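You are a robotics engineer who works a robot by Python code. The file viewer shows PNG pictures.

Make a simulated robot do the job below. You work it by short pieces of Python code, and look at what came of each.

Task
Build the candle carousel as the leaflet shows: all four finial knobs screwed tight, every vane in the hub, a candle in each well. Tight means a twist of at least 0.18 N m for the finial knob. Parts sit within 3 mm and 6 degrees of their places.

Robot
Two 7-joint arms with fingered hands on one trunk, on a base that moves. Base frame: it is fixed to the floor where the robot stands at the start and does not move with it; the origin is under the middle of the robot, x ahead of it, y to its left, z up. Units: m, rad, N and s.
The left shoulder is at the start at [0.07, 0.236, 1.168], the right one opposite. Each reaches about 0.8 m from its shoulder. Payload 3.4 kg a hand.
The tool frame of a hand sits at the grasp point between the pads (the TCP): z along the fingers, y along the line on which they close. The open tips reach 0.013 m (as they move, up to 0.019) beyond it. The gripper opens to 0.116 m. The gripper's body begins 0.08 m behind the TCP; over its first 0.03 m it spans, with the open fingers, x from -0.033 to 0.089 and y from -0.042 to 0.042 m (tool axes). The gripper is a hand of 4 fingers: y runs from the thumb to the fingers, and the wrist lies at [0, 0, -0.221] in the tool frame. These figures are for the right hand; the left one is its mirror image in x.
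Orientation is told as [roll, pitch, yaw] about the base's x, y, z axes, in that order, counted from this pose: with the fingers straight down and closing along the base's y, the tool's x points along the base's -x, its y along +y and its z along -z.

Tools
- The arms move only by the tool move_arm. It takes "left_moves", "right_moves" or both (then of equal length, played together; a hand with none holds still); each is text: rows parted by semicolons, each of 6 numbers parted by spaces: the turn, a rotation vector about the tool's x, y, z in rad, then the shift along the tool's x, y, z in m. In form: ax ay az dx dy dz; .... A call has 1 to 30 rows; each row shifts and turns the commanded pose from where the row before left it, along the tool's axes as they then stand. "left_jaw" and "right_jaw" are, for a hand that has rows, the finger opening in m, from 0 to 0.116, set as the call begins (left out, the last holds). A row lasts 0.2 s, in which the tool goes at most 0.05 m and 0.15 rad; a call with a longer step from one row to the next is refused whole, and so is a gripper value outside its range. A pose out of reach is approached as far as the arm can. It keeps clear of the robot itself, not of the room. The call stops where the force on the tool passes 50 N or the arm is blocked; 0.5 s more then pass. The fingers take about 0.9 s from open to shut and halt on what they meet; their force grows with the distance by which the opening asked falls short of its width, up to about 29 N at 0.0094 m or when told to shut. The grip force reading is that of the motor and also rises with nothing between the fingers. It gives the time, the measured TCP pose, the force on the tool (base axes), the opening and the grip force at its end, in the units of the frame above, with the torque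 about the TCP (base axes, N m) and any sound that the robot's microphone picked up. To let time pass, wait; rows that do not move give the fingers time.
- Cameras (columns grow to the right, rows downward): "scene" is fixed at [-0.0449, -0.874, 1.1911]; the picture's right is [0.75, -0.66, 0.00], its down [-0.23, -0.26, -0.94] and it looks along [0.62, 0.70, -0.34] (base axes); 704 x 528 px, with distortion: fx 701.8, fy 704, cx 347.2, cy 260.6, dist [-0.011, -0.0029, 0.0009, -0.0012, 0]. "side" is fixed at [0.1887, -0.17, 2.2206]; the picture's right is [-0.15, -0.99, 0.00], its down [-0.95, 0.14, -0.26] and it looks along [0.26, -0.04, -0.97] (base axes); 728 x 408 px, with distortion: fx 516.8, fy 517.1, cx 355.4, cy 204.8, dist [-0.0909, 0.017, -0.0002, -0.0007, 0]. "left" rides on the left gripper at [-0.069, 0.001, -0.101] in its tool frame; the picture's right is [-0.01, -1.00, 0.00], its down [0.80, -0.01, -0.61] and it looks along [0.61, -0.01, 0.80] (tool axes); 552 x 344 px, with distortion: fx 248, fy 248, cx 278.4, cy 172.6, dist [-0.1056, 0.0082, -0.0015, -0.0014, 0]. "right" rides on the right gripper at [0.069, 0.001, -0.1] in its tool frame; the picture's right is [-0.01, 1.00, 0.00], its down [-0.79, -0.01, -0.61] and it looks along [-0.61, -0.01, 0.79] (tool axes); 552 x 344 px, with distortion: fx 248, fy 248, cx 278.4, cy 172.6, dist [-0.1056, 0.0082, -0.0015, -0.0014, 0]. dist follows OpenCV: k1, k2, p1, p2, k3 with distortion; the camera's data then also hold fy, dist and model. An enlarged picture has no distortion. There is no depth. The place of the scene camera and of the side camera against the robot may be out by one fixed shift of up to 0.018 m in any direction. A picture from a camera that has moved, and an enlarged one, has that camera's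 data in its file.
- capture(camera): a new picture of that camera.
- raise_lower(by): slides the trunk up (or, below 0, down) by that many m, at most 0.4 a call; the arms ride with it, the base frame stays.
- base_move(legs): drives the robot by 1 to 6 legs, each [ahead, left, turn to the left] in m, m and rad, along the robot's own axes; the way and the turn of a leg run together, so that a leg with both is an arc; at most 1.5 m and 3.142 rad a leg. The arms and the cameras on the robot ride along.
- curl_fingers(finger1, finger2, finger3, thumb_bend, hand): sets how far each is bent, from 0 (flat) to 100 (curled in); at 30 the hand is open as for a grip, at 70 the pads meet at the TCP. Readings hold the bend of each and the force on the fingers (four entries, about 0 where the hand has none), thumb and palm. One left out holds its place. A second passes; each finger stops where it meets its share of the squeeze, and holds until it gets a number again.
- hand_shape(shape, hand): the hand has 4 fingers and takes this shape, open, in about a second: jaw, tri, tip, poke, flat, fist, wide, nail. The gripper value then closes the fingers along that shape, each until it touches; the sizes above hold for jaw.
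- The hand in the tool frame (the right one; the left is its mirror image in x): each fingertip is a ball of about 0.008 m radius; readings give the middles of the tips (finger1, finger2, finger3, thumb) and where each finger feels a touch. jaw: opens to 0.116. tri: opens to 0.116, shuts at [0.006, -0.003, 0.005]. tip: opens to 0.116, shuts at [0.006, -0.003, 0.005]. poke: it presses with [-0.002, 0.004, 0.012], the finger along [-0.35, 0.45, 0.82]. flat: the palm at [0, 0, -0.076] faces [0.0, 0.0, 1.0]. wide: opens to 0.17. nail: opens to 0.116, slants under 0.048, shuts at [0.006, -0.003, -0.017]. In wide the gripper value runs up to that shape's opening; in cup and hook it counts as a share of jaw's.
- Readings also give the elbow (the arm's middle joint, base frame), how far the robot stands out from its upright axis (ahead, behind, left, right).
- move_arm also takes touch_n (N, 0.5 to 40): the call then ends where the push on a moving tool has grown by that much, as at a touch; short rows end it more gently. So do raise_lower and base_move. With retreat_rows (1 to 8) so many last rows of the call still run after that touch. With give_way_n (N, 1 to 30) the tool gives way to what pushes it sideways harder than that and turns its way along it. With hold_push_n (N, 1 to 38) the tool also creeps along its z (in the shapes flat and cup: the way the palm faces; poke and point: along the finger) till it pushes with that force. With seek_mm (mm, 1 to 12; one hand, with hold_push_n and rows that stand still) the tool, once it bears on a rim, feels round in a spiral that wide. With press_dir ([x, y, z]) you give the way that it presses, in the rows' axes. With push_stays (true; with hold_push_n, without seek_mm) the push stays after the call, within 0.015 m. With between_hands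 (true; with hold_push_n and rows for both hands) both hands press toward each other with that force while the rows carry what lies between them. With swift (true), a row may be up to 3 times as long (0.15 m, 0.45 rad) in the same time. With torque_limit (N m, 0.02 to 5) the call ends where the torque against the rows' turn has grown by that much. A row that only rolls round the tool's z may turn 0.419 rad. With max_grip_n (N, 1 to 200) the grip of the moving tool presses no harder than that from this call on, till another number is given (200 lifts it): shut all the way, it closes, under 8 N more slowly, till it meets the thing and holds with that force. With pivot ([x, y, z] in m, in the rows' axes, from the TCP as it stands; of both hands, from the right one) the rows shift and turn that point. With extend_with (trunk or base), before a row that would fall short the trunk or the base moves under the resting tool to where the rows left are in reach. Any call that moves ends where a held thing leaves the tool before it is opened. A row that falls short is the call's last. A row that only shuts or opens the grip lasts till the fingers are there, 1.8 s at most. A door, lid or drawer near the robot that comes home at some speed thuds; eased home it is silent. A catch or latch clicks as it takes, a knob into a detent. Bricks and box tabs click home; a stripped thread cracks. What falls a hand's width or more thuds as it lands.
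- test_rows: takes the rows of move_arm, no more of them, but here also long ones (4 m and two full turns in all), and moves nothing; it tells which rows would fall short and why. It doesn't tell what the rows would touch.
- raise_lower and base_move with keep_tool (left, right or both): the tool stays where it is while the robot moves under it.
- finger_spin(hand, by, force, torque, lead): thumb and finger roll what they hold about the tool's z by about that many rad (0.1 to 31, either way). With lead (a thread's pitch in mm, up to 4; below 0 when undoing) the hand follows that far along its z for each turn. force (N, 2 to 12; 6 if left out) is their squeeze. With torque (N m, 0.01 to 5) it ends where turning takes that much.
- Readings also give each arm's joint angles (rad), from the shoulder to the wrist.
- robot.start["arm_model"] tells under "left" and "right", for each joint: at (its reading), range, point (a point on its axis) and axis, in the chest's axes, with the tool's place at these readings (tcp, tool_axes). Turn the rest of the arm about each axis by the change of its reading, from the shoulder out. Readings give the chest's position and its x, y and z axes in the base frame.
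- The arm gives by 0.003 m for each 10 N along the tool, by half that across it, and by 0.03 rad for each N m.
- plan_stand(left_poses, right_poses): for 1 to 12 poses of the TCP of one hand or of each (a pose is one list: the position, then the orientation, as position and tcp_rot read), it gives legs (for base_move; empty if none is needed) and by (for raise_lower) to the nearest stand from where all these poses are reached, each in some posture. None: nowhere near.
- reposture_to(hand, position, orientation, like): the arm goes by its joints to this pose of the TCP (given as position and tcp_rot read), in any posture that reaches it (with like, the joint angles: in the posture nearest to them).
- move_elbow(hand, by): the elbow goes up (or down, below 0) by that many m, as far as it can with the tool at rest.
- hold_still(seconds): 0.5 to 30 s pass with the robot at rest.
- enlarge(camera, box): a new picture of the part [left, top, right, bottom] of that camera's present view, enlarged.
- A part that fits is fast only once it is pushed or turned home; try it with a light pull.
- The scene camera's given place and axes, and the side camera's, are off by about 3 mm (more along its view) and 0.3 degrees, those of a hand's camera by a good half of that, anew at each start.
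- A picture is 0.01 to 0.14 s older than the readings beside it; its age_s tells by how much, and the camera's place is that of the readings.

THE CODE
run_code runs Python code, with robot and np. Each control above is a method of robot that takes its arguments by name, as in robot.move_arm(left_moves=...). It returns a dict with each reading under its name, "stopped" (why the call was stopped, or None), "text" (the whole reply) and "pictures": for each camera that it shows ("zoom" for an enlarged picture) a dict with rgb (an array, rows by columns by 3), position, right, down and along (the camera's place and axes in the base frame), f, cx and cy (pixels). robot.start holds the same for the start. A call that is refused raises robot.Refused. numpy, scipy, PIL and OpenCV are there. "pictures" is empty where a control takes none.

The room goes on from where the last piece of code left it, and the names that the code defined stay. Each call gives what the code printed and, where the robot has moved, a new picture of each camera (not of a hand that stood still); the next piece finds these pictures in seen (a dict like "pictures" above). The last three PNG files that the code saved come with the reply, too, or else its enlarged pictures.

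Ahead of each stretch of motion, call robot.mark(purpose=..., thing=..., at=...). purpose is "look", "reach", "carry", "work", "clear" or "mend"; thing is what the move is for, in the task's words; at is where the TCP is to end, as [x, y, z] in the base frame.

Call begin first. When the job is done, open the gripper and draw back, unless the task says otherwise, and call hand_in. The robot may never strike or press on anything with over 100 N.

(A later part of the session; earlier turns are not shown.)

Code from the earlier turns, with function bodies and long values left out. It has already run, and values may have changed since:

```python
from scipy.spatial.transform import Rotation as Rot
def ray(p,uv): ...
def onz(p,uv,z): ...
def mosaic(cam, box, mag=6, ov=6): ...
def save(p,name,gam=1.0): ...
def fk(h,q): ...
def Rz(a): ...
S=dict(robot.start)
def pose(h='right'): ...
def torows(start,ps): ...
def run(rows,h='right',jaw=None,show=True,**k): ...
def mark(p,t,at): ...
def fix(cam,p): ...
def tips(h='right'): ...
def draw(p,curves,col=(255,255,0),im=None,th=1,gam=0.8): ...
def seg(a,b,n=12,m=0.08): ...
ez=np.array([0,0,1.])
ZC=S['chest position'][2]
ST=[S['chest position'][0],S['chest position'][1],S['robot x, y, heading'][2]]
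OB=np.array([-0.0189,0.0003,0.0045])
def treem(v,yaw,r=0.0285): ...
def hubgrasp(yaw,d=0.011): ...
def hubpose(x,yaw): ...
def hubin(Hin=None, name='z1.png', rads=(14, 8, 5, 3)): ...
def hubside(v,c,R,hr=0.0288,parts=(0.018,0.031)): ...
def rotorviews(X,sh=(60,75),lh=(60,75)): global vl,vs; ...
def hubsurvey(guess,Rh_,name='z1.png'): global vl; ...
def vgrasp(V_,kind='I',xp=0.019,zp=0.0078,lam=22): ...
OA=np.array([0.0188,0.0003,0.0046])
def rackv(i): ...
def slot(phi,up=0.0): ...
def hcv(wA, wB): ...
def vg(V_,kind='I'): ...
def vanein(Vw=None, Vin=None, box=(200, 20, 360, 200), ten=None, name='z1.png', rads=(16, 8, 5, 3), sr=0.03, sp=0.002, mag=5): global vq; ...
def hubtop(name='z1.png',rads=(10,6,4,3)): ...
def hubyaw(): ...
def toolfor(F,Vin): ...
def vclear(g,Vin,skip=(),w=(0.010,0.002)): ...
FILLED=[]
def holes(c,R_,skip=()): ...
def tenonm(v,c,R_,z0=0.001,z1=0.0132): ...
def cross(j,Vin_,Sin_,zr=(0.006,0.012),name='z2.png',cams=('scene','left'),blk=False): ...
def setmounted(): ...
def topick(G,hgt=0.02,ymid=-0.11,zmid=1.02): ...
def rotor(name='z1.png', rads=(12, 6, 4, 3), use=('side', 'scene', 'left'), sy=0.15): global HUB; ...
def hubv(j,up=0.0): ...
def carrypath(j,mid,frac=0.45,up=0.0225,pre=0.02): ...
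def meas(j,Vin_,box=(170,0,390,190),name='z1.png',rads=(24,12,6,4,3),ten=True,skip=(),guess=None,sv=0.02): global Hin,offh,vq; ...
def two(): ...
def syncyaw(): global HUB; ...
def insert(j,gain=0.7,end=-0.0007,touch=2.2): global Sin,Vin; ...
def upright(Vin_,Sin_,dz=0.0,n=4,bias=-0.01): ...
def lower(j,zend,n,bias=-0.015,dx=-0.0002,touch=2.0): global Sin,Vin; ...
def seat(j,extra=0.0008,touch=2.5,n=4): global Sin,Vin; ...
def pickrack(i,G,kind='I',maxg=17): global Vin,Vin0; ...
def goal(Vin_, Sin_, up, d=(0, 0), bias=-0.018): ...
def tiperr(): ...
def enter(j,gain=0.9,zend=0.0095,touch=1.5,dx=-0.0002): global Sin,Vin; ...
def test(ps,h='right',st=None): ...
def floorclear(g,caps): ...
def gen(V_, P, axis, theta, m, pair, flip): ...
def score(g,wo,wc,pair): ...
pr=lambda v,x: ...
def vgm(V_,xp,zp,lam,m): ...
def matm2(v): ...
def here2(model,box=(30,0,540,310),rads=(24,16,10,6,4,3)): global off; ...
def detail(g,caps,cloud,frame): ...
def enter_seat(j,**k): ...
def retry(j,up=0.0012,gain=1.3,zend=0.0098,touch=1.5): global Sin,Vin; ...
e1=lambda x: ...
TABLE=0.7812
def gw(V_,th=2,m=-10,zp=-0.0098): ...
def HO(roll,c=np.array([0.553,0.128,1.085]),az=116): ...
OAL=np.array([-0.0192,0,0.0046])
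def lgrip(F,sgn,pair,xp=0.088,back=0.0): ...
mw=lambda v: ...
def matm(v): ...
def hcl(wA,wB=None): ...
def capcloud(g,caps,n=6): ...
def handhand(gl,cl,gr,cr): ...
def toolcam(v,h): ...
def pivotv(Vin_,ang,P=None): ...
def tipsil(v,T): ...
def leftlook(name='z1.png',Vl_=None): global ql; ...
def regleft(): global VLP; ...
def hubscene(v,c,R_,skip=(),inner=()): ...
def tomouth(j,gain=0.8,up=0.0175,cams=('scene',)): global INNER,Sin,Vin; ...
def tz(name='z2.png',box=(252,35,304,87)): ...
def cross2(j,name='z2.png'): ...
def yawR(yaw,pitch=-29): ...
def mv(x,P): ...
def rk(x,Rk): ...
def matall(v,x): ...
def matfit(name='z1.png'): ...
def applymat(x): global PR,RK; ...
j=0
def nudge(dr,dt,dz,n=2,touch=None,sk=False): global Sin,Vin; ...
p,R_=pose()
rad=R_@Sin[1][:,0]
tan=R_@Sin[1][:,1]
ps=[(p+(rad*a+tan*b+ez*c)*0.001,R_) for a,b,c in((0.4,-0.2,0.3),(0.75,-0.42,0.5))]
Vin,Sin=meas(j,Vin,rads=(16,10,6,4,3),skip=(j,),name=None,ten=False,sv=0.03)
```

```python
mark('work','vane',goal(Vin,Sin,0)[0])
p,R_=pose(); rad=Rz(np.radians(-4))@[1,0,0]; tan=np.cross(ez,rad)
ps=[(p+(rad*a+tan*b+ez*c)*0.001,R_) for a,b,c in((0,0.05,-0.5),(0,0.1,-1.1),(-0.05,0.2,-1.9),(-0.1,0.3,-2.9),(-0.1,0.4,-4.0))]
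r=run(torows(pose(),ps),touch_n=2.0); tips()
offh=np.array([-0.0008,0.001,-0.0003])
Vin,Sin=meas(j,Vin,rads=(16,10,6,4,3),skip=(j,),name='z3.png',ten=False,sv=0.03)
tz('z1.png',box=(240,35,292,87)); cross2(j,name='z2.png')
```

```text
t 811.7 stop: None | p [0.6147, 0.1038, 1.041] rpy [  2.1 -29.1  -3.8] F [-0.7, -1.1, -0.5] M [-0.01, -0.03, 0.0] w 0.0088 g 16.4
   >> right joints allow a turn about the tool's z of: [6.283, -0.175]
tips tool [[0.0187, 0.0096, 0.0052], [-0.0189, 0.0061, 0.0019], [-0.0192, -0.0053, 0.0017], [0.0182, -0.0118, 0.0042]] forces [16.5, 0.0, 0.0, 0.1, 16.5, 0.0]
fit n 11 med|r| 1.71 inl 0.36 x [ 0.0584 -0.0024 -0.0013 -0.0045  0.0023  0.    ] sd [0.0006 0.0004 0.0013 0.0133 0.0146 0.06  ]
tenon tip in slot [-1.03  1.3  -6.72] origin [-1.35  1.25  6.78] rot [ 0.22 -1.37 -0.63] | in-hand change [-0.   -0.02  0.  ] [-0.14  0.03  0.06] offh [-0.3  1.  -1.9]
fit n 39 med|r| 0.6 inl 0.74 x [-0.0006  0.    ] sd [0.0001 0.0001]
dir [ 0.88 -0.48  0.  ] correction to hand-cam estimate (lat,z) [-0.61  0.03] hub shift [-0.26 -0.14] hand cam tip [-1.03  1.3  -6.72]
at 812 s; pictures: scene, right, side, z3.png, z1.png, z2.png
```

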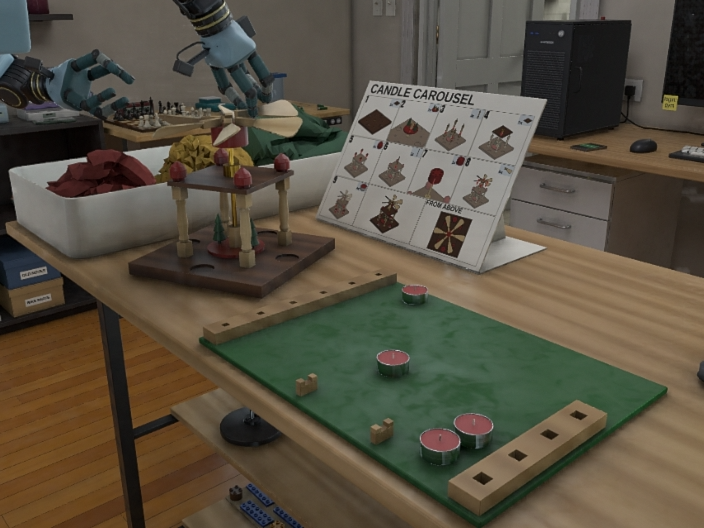

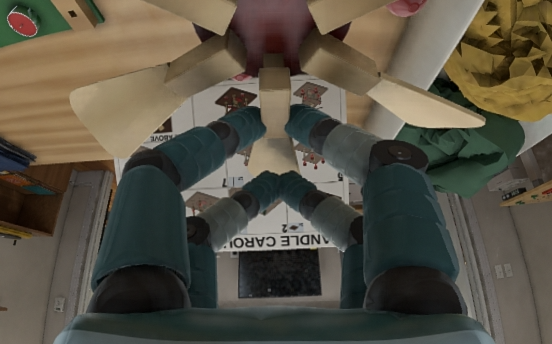

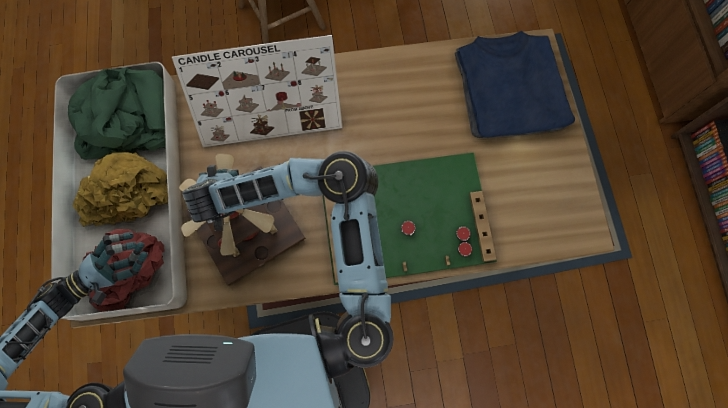

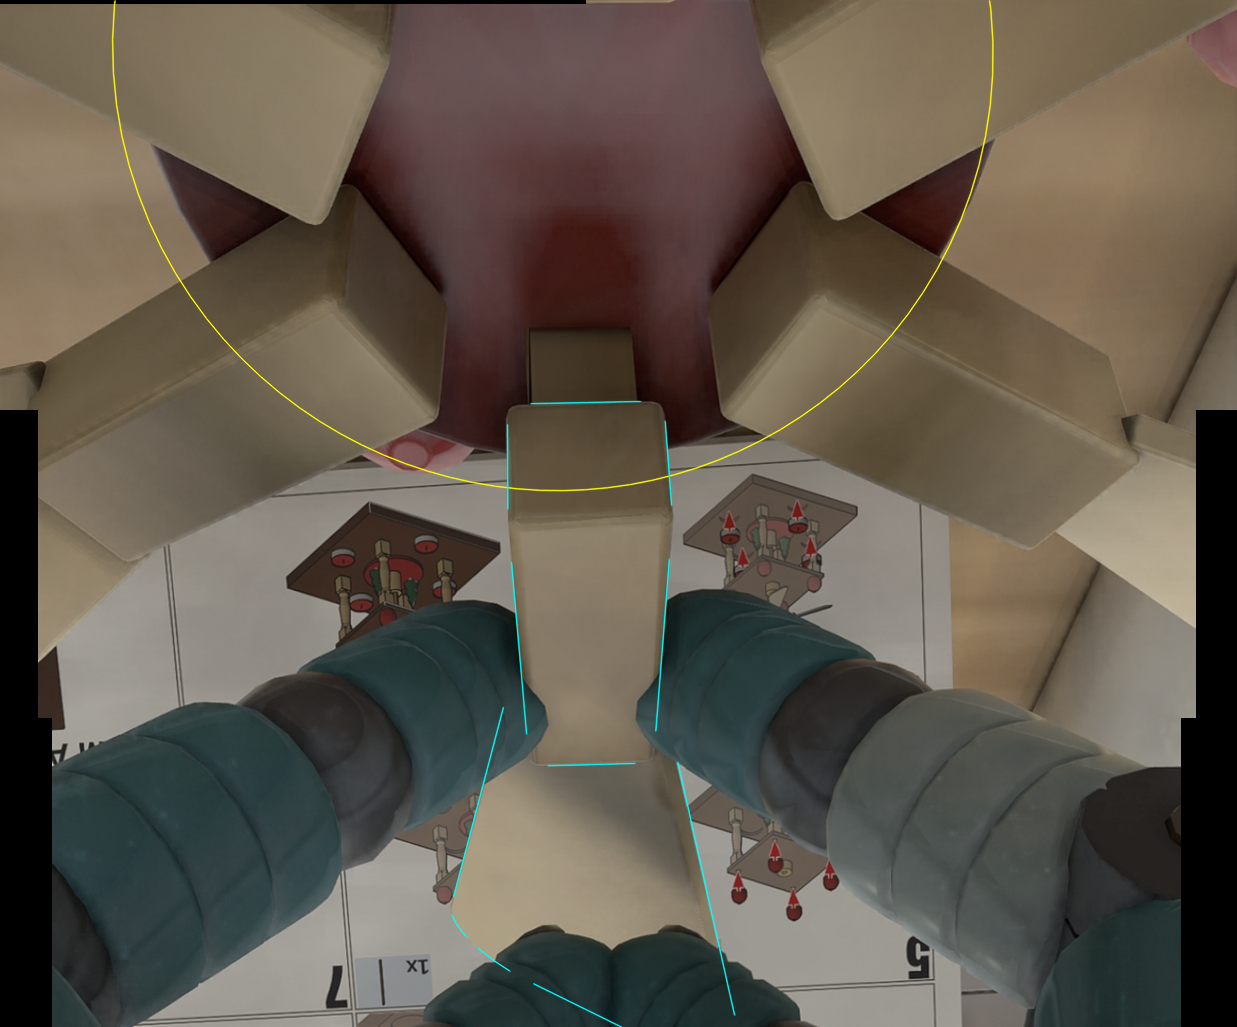

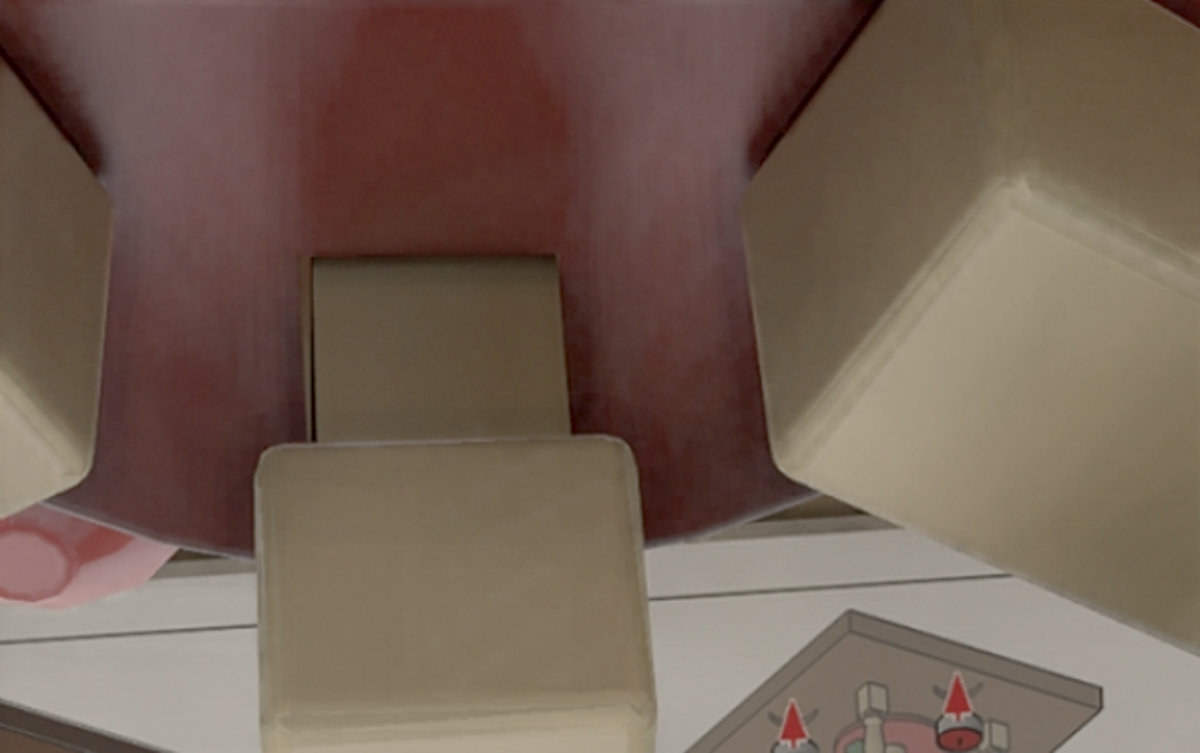

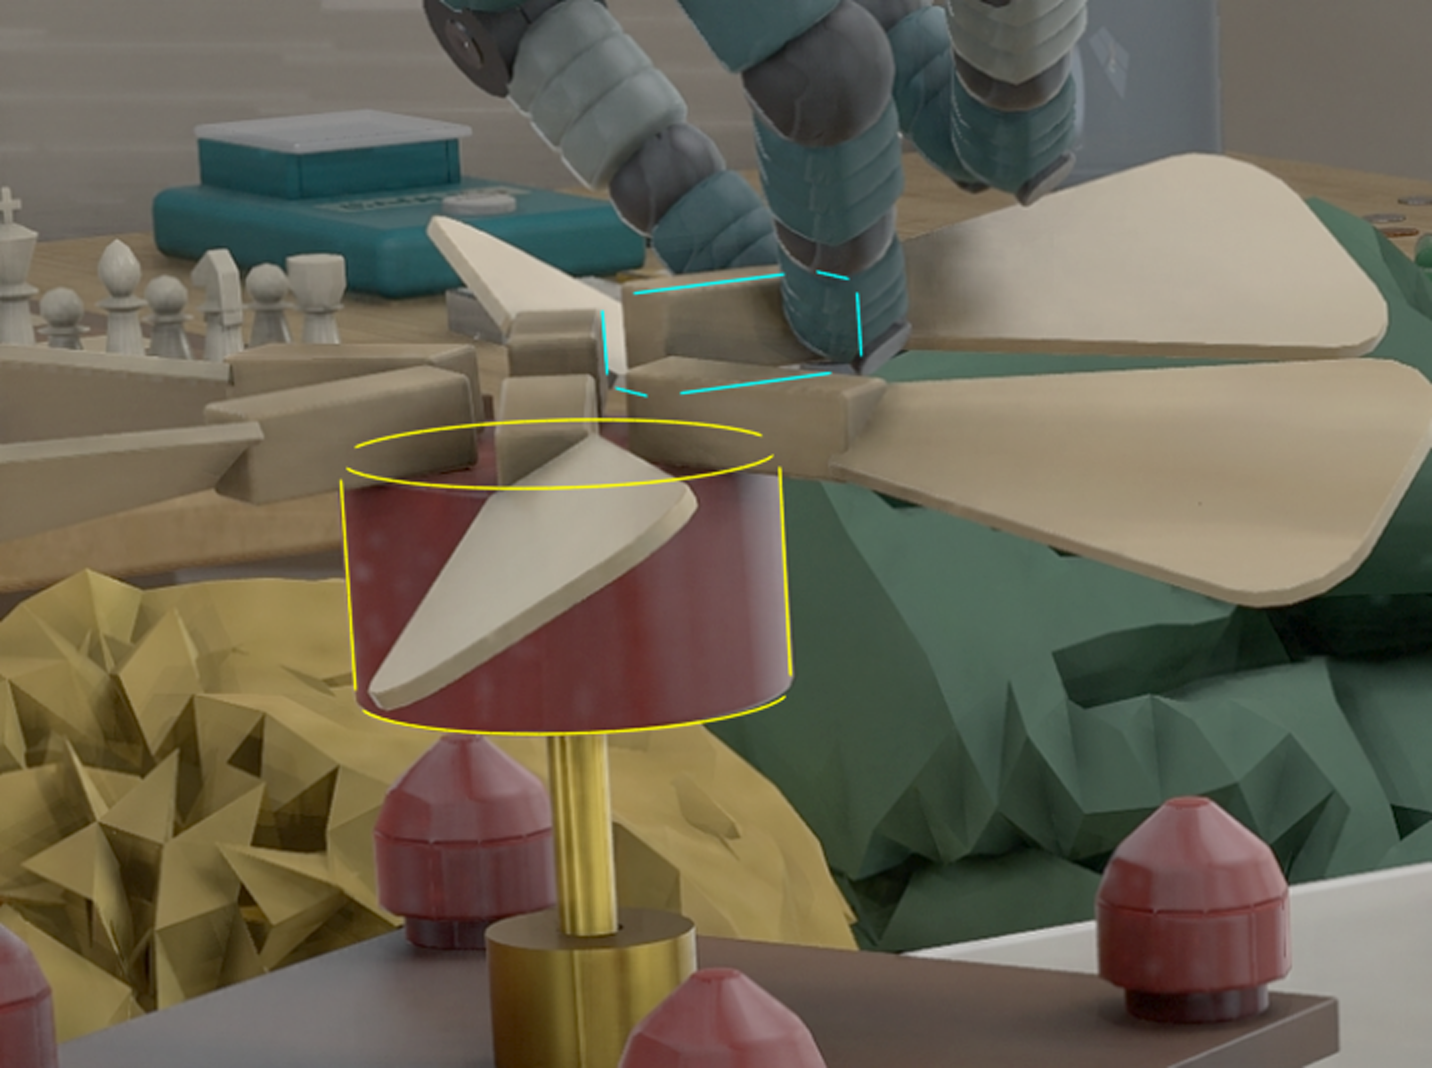

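```python
p,R_=pose(); n=5
ps=[(p+ez*-0.0098*s,R_) for s in 0.5*np.linspace(0,1,n+1)[1:]+0.5*np.sin(np.linspace(0,np.pi/2,n+1)[1:])]
r=run(torows(pose(),ps),touch_n=2.5); tips()
Vn=vanein(Vin=Vin,box=(170,0,390,190),sr=0.04); print(1000*(Vn[0]-Vin[0]),np.degrees(Rot.from_matrix(Vin[1].T@Vn[1]).as_rotvec())); two()
```

```text
t 813.3 stop: None | p [0.6155, 0.1038, 1.0318] rpy [  2.2 -29.4  -3.9] F [1.4, -1.2, 3.1] M [0.04, 0.06, 0.02] w 0.0088 g 16.4
   >> right joints allow a turn about the tool's z of: [6.283, -0.175]
tips tool [[0.0187, 0.0096, 0.0052], [-0.0189, 0.0061, 0.0019], [-0.0192, -0.0053, 0.0017], [0.0182, -0.0118, 0.0042]] forces [16.6, 0.1, 0.1, 0.0, 16.7, 0.0]
fit n 59 med|r| 0.49 inl 0.95 x [ 0.0394 -0.001   0.0007 -0.0077  0.0327  0.0054] sd [0.0001 0.0001 0.0003 0.0045 0.0026 0.0028]
[-0.2794  0.0715 -0.7357] [ 0.4971  1.8822 -0.0074]
at 813 s; pictures: scene, right, side, z1.png, z2.png
```

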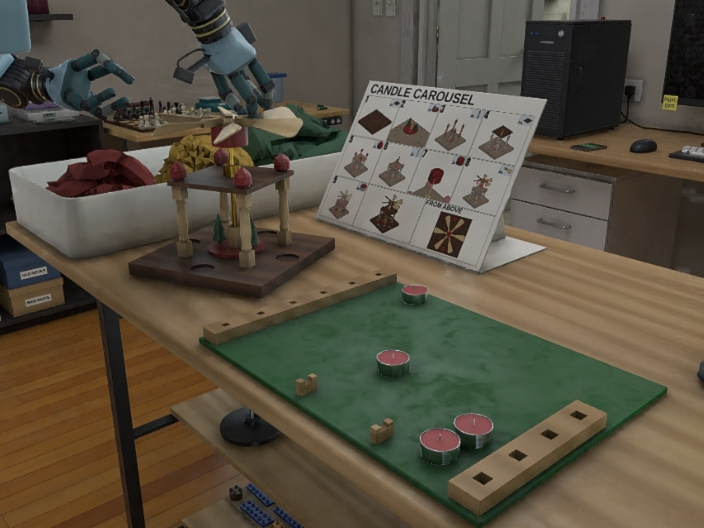

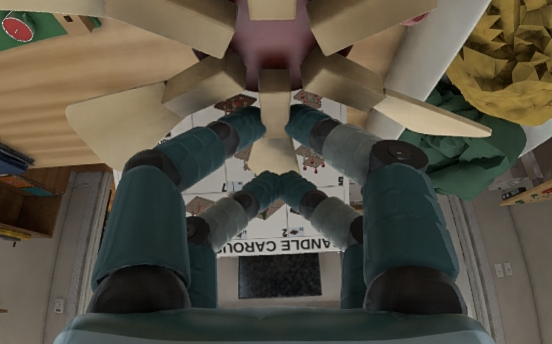

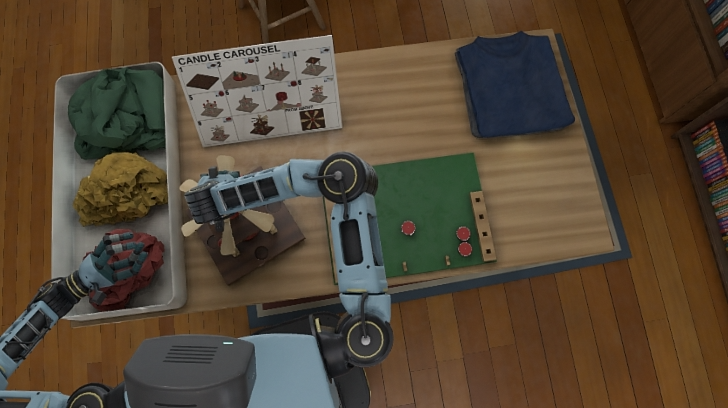

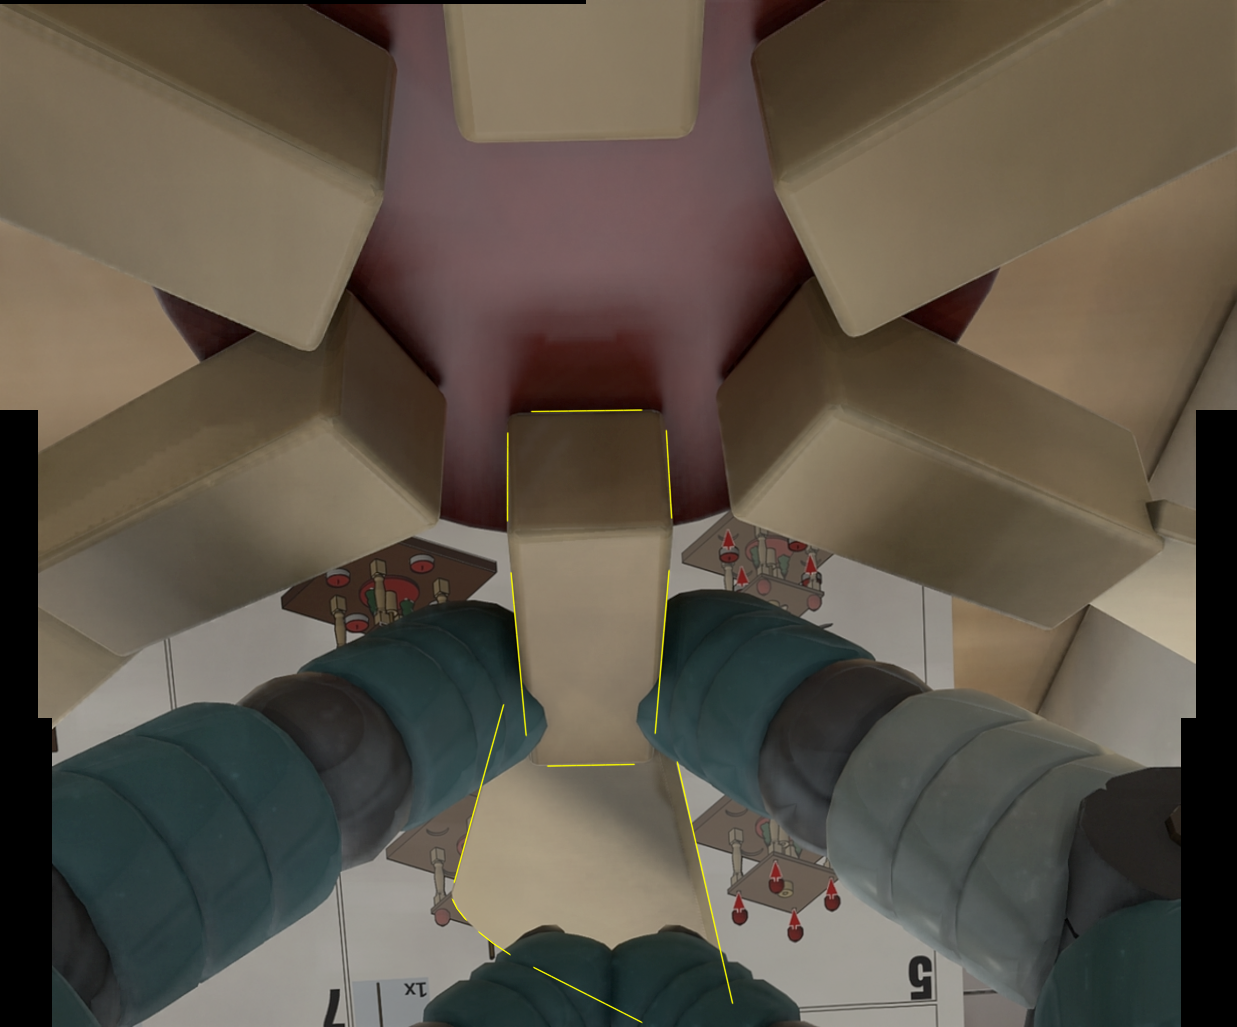

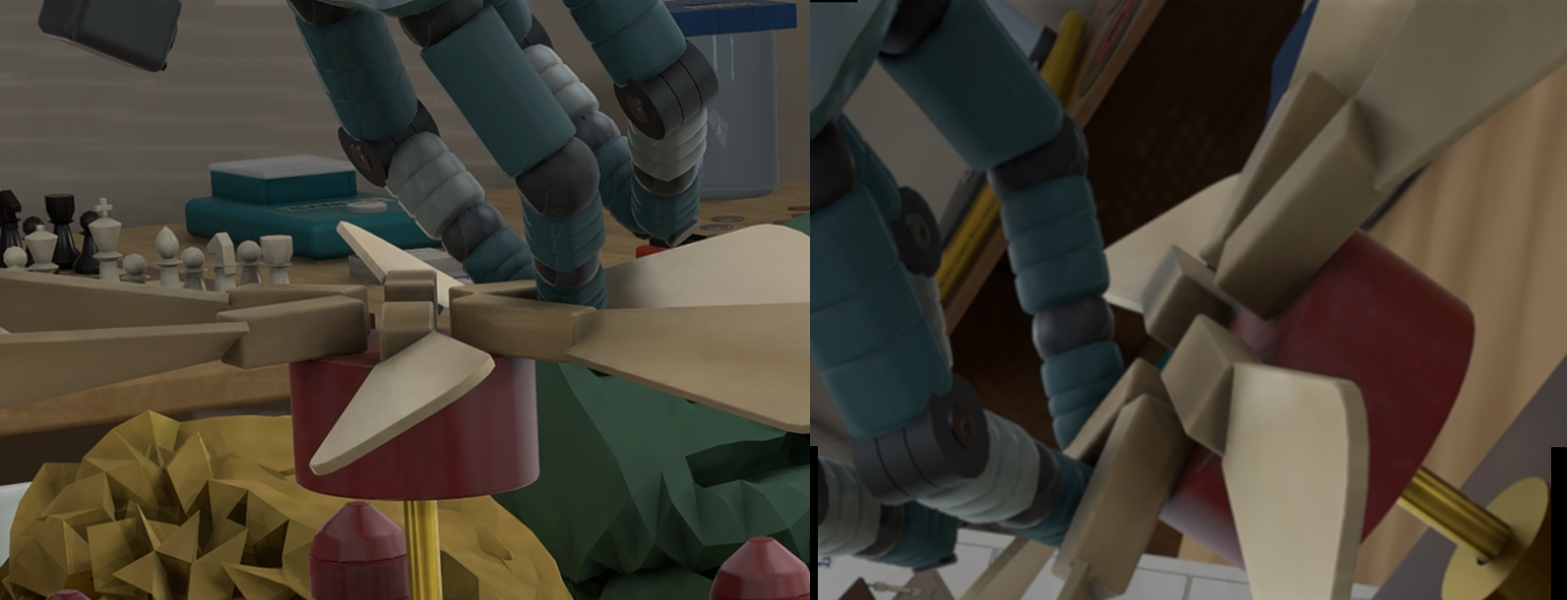

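```python
FILLED.append(0); INNER=[]; setmounted()
st=pose(); mark('clear','vane',st[0]+[0,0,0.045])
r=run([np.zeros(6)]*3+torows(st,[(st[0]+[0,0,z],st[1]) for z in(0.003,0.009,0.019,0.033,0.045)]),jaw=0.016); tips()
USEV=True; rotor(use=('side','scene','left')); USEV=False
am=robot.start['arm_model']
for h in('right','left'):
    print(h,{k:np.round(np.array(v,float),3).tolist() for k,v in am[h].items()})
print(ST,ZC,S['chest position'],OA,OB,OAL)
```

```text
t 815.9 stop: None | p [0.6161, 0.102, 1.0765] rpy [  2.2 -29.4  -3.9] F [-0.7, 0.4, -0.5] M [0.0, -0.01, 0.0] w 0.0147 g 0.1
   >> right joints allow a turn about the tool's z of: [6.283, 0.0]
tips tool [[0.0189, 0.0156, 0.0057], [-0.0194, 0.0156, 0.0048], [-0.0189, -0.0164, 0.0046], [0.0185, -0.0171, 0.0051]] forces [0.1, 0.0, 0.1, 0.0, 0.1, 0.0]
fit n 1220 med|r| 0.97 inl 0.69 x [ 0.5641  0.1069  1.0118 -0.0624] sd [0.     0.     0.     0.0005]
hub [0.5641 0.1069 1.0118] yaw -3.57 was -3.35
right {'at': [0.781, 2.149, -0.531, 2.34, -1.057, 1.519, 1.964], 'range': [[-1.152, 2.967], [-0.401, 2.566], [-2.566, 2.566], [0.035, 2.513], [-2.862, 2.862], [-2.007, 2.007], [-3.002, 3.002]], 'point': [[0.068, -0.168, 0.0], [0.068, -0.234, 0.001], [0.036, -0.303, 0.032], [-0.012, -0.471, 0.116], [0.088, -0.457, 0.125], [0.278, -0.378, 0.115], [0.278, -0.378, 0.06]], 'axis': [[0.0, -1.0, 0.001], [-0.709, -0.001, -0.705], [-0.386, -0.837, 0.389], [-0.15, 0.473, 0.868], [0.922, 0.384, -0.05], [-0.384, 0.923, -0.003], [0.003, -0.002, -1.0]], 'slides': [0.0, 0.0, 0.0, 0.0, 0.0, 0.0, 0.0], 'tcp': [0.279, -0.378, -0.107], 'tool_axes': [[-1.0, -0.001, -0.003], [-0.001, 1.0, -0.002], [0.003, -0.002, -1.0]]}
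left {'at': [1.658, 0.156, -1.32, 1.264, -1.568, 1.848, -0.452], 'range': [[-1.152, 2.967], [-0.401, 2.566], [-2.566, 2.566], [0.035, 2.513], [-2.862, 2.862], [-2.007, 2.007], [-3.002, 3.002]], 'point': [[0.068, 0.171, 0.0], [0.068, 0.238, -0.0], [0.148, 0.25, 0.007], [0.34, 0.253, 0.032], [0.407, 0.181, 0.058], [0.493, 0.003, 0.116], [0.493, 0.003, 0.06]], 'axis': [[0.0, -1.0, 0.001], [-0.089, 0.001, 0.996], [-0.984, -0.155, -0.088], [0.125, -0.247, -0.961], [-0.419, 0.865, -0.276], [0.9, 0.436, 0.002], [-0.003, 0.002, 1.0]], 'slides': [0.0, 0.0, 0.0, 0.0, 0.0, 0.0, 0.0], 'tcp': [0.494, 0.002, -0.106], 'tool_axes': [[-1.0, 0.0, -0.003], [0.0, 1.0, -0.002], [0.003, -0.002, -1.0]]}
[0.1012, 0.0507, 0.148] 1.2907 [0.1018, 0.0522, 1.2965] [0.0188 0.0003 0.0046] [-0.0189  0.0003  0.0045] [-0.0192  0.      0.0046]
at 816 s; pictures: scene, right, side
```

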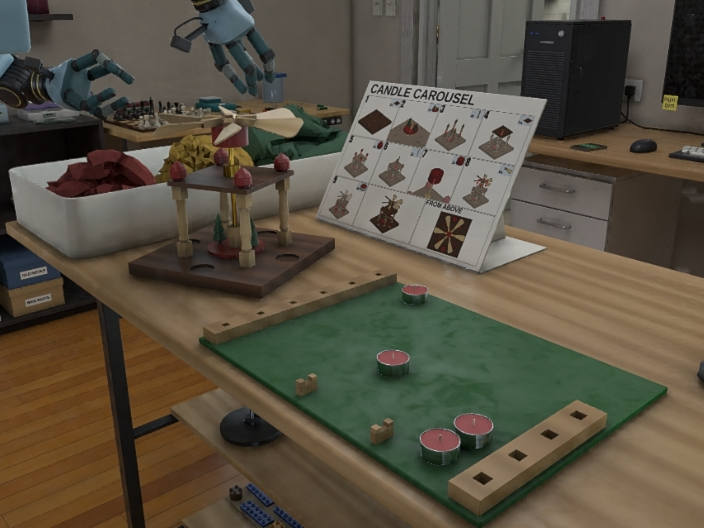

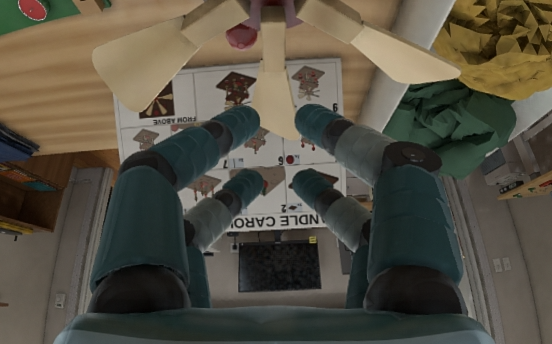

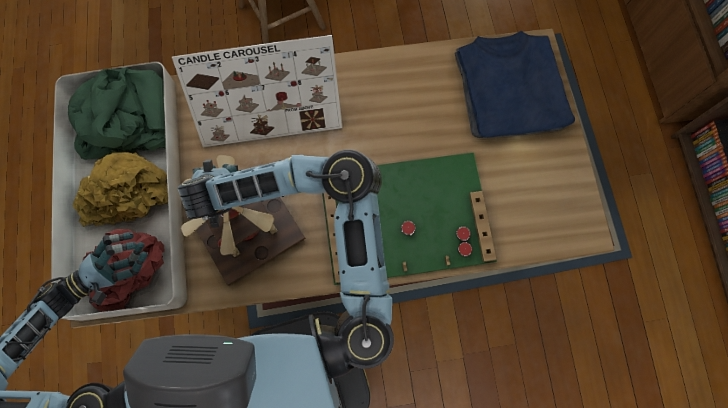

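```python
def skel(h,q=None,st=None,zc=None):
    q=np.array(S[h+'_joint angles']) if q is None else q
    st=[S['chest position'][0],S['chest position'][1],S['robot x, y, heading'][2]] if st is None else st; zc=S['chest position'][2] if zc is None else zc
    P,Q,pts,ax=fk(h,q); A=Rz(st[2]); o=np.array([st[0],st[1],zc])
    return o+A@P,A@Q,o+pts@A.T,ax@A.T
P_,Q_,pts,ax=skel('right'); print(P_,pose()[0]); print(np.round(pts,3)); print(np.round(ax,2))
a=fix('side',mosaic('side',[0,20,460,408],mag=3)); b=fix('scene',mosaic('scene',[0,0,560,310],mag=2.5))
def sk(h):
    P_,Q_,pts,ax=skel(h); cur=[seg(pts[i],pts[i+1],6,0) for i in range(6)]+[seg(pts[6],P_,6,0)]+[seg(pts[i]-0.05*ax[i],pts[i]+0.05*ax[i],6,0) for i in(3,5)]
    return cur
save(draw(a,sk('right')+sk('left'),gam=0.7),'z1.png'); save(draw(b,sk('right')+sk('left'),gam=0.7),'z2.png'); print(a['rgb'].shape,b['rgb'].shape)
```

```text
[0.6128 0.1048 1.0788] [0.6161 0.102  1.0765]
[[ 0.193 -0.104  1.297]
 [ 0.203 -0.17   1.297]
 [ 0.282 -0.184  1.314]
 [ 0.473 -0.19   1.349]
 [ 0.502 -0.096  1.327]
 [ 0.503  0.103  1.271]
 [ 0.531  0.104  1.223]]
[[ 0.15 -0.99  0.  ]
 [ 0.22  0.03 -0.97]
 [ 0.96 -0.17  0.21]
 [-0.16  0.27  0.95]
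 [ 0.01  0.96 -0.27]
 [-0.86 -0.13 -0.49]
 [ 0.49  0.01 -0.87]]
(1229, 1454, 3) (776, 1410, 3)
at 816 s; pictures: z1.png, z2.png
```

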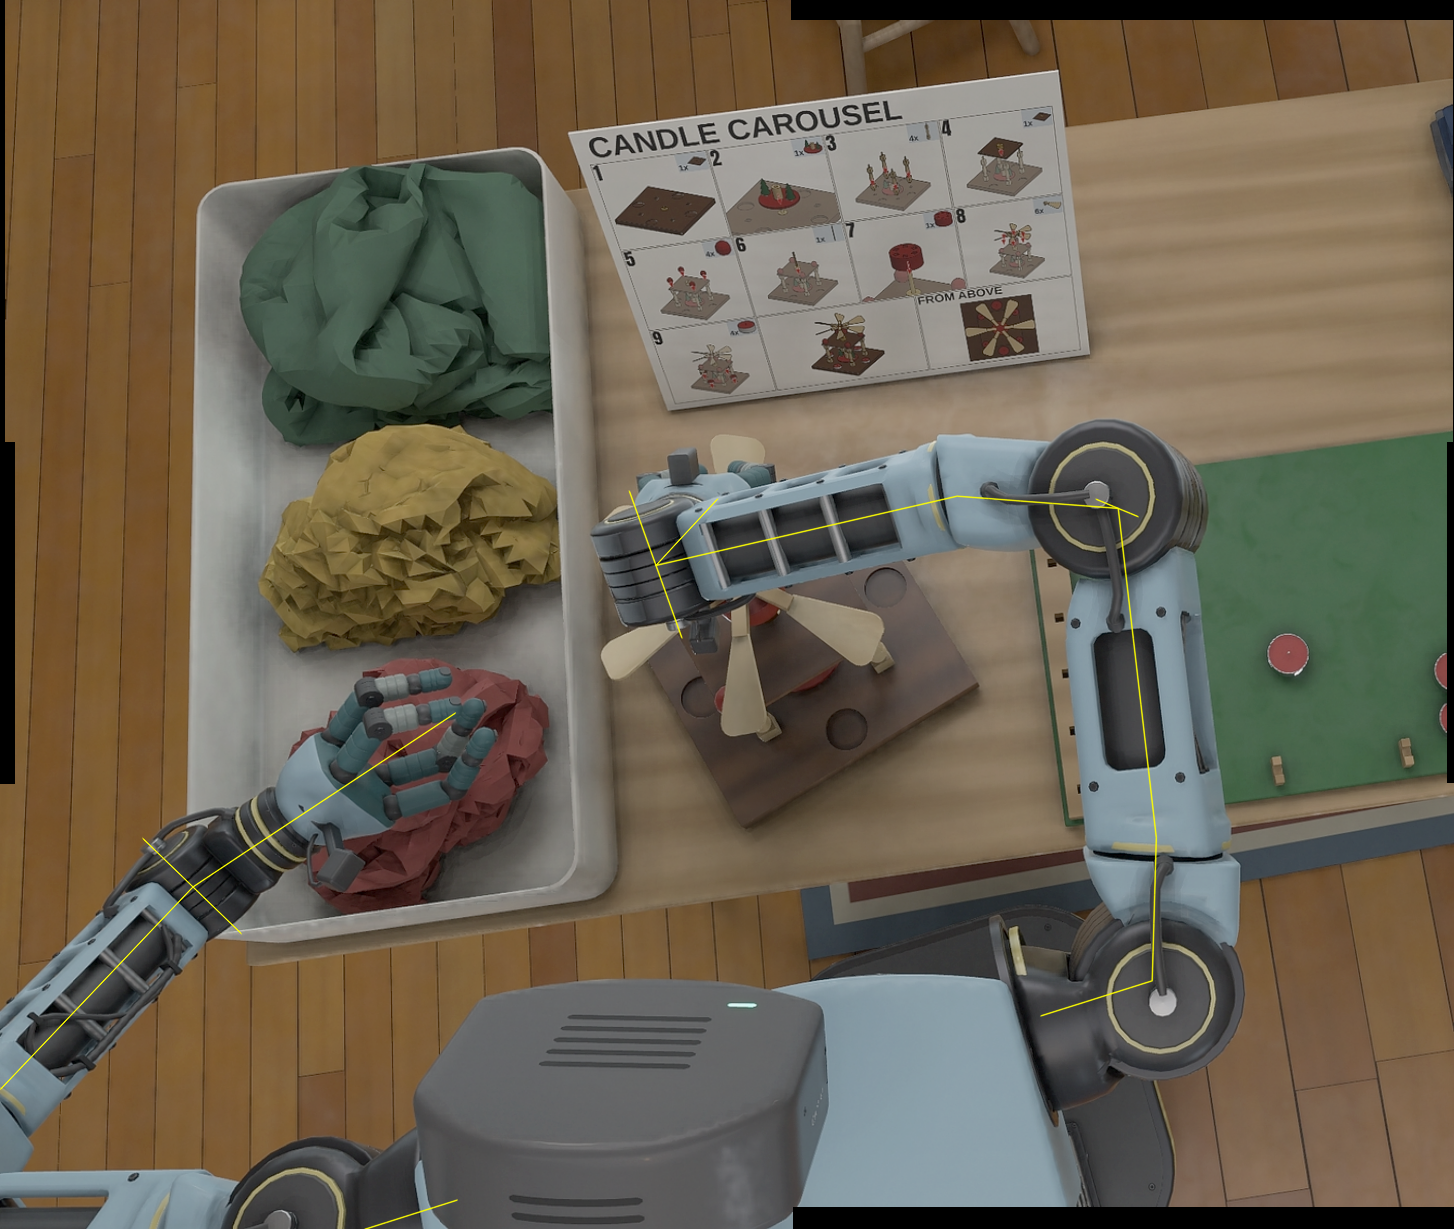

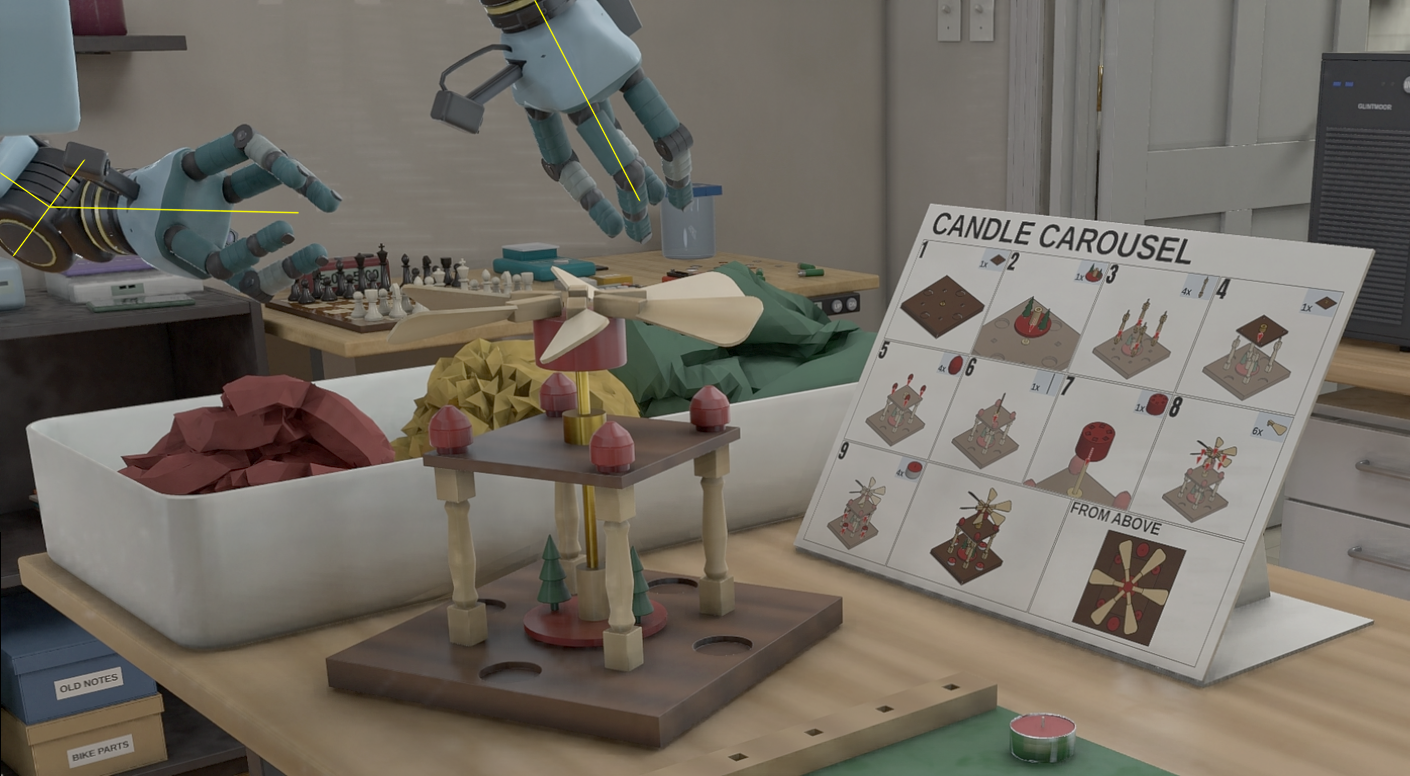

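```python
def tri2(pa,ua,pb,ub):
    A=[];B=[]
    for p_,u_ in((pa,ua),(pb,ub)):
        d=ray(p_,np.array([u_],float))[0]; d/=np.linalg.norm(d); M=np.eye(3)-np.outer(d,d); A.append(M); B.append(M@p_['position'])
    X=np.linalg.lstsq(np.vstack(A),np.concatenate(B),rcond=None)[0]; return X
LF=np.array([tri2(a,ua,b,ub) for ua,ub in(((569,132),(931,204)),((1058,71),(1374,249)),((1090,354),(1200,683)),((669,410),(795,546)))]); print(np.round(LF,3))
for z in(0.86,0.87,0.88,0.89,0.9):
    print(z,'side',np.round(onz(a,np.array([[550,200],[582,850],[540,899],[260,937]],float),z)[:,:2],3).tolist(),'scene',np.round(onz(b,np.array([[260,490],[430,462],[860,388]],float),z)[:,:2],3).tolist())
print('tub foot',np.round(onz(a,np.array([[612,860],[590,400]],float),TABLE),3))
print('table edge',np.round(onz(a,np.array([[250,965],[800,888],[1440,803]],float),TABLE),3))
for z in(0.1,0.2,0.3):
    W=onz(a,np.array([[820,977],[900,938],[1000,905],[1060,908],[1085,925],[1160,1085],[1173,1180]],float),z)
    print(z,np.round((W-[0.1032,0.0474,0])@Rz(0.148),3)[:,:2].tolist())
print(S['stands out'],robot.start.get('stands out'))
full=robot.capture(camera='scene')['pictures']['scene']; c_=fix('scene',mosaic('scene',[0,220,330,528],mag=3)); save((255*(c_['rgb']/255.)**0.7).astype(np.uint8),'z1.png')
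```

```text
[[ 0.972  0.212  1.045]
 [ 0.968 -0.209  1.046]
 [ 0.818 -0.208  0.784]
 [ 0.821  0.212  0.783]]
0.86 side [[1.023, 0.291], [0.39, 0.296], [0.353, 0.334], [0.357, 0.573]] scene [[0.456, 0.389], [0.592, 0.384], [1.036, 0.377]]
0.87 side [[1.017, 0.288], [0.389, 0.293], [0.352, 0.331], [0.356, 0.568]] scene [[0.441, 0.351], [0.573, 0.346], [1.003, 0.339]]
0.88 side [[1.011, 0.285], [0.387, 0.29], [0.351, 0.327], [0.354, 0.562]] scene [[0.425, 0.313], [0.553, 0.308], [0.97, 0.301]]
0.89 side [[1.005, 0.282], [0.386, 0.286], [0.35, 0.324], [0.353, 0.557]] scene [[0.41, 0.275], [0.534, 0.27], [0.938, 0.263]]
0.9 side [[0.999, 0.278], [0.384, 0.283], [0.349, 0.32], [0.352, 0.552]] scene [[0.395, 0.237], [0.515, 0.232], [0.905, 0.226]]
tub foot [[0.388 0.296 0.781]
 [0.844 0.289 0.781]]
table edge [[ 0.343  0.624  0.781]
 [ 0.338  0.127  0.781]
 [ 0.327 -0.466  0.781]]
0.1 [[0.211, 0.169], [0.229, 0.055], [0.231, -0.084], [0.204, -0.16], [0.173, -0.186], [-0.051, -0.221], [-0.167, -0.203]]
0.2 [[0.204, 0.151], [0.221, 0.042], [0.223, -0.09], [0.197, -0.163], [0.167, -0.187], [-0.046, -0.221], [-0.156, -0.203]]
0.3 [[0.196, 0.133], [0.213, 0.03], [0.215, -0.096], [0.19, -0.165], [0.162, -0.188], [-0.041, -0.22], [-0.146, -0.204]]
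[0.552, 0.263, 0.567, 0.356] [0.594, 0.263, 0.32, 0.549]
at 816 s; pictures: z1.png
```

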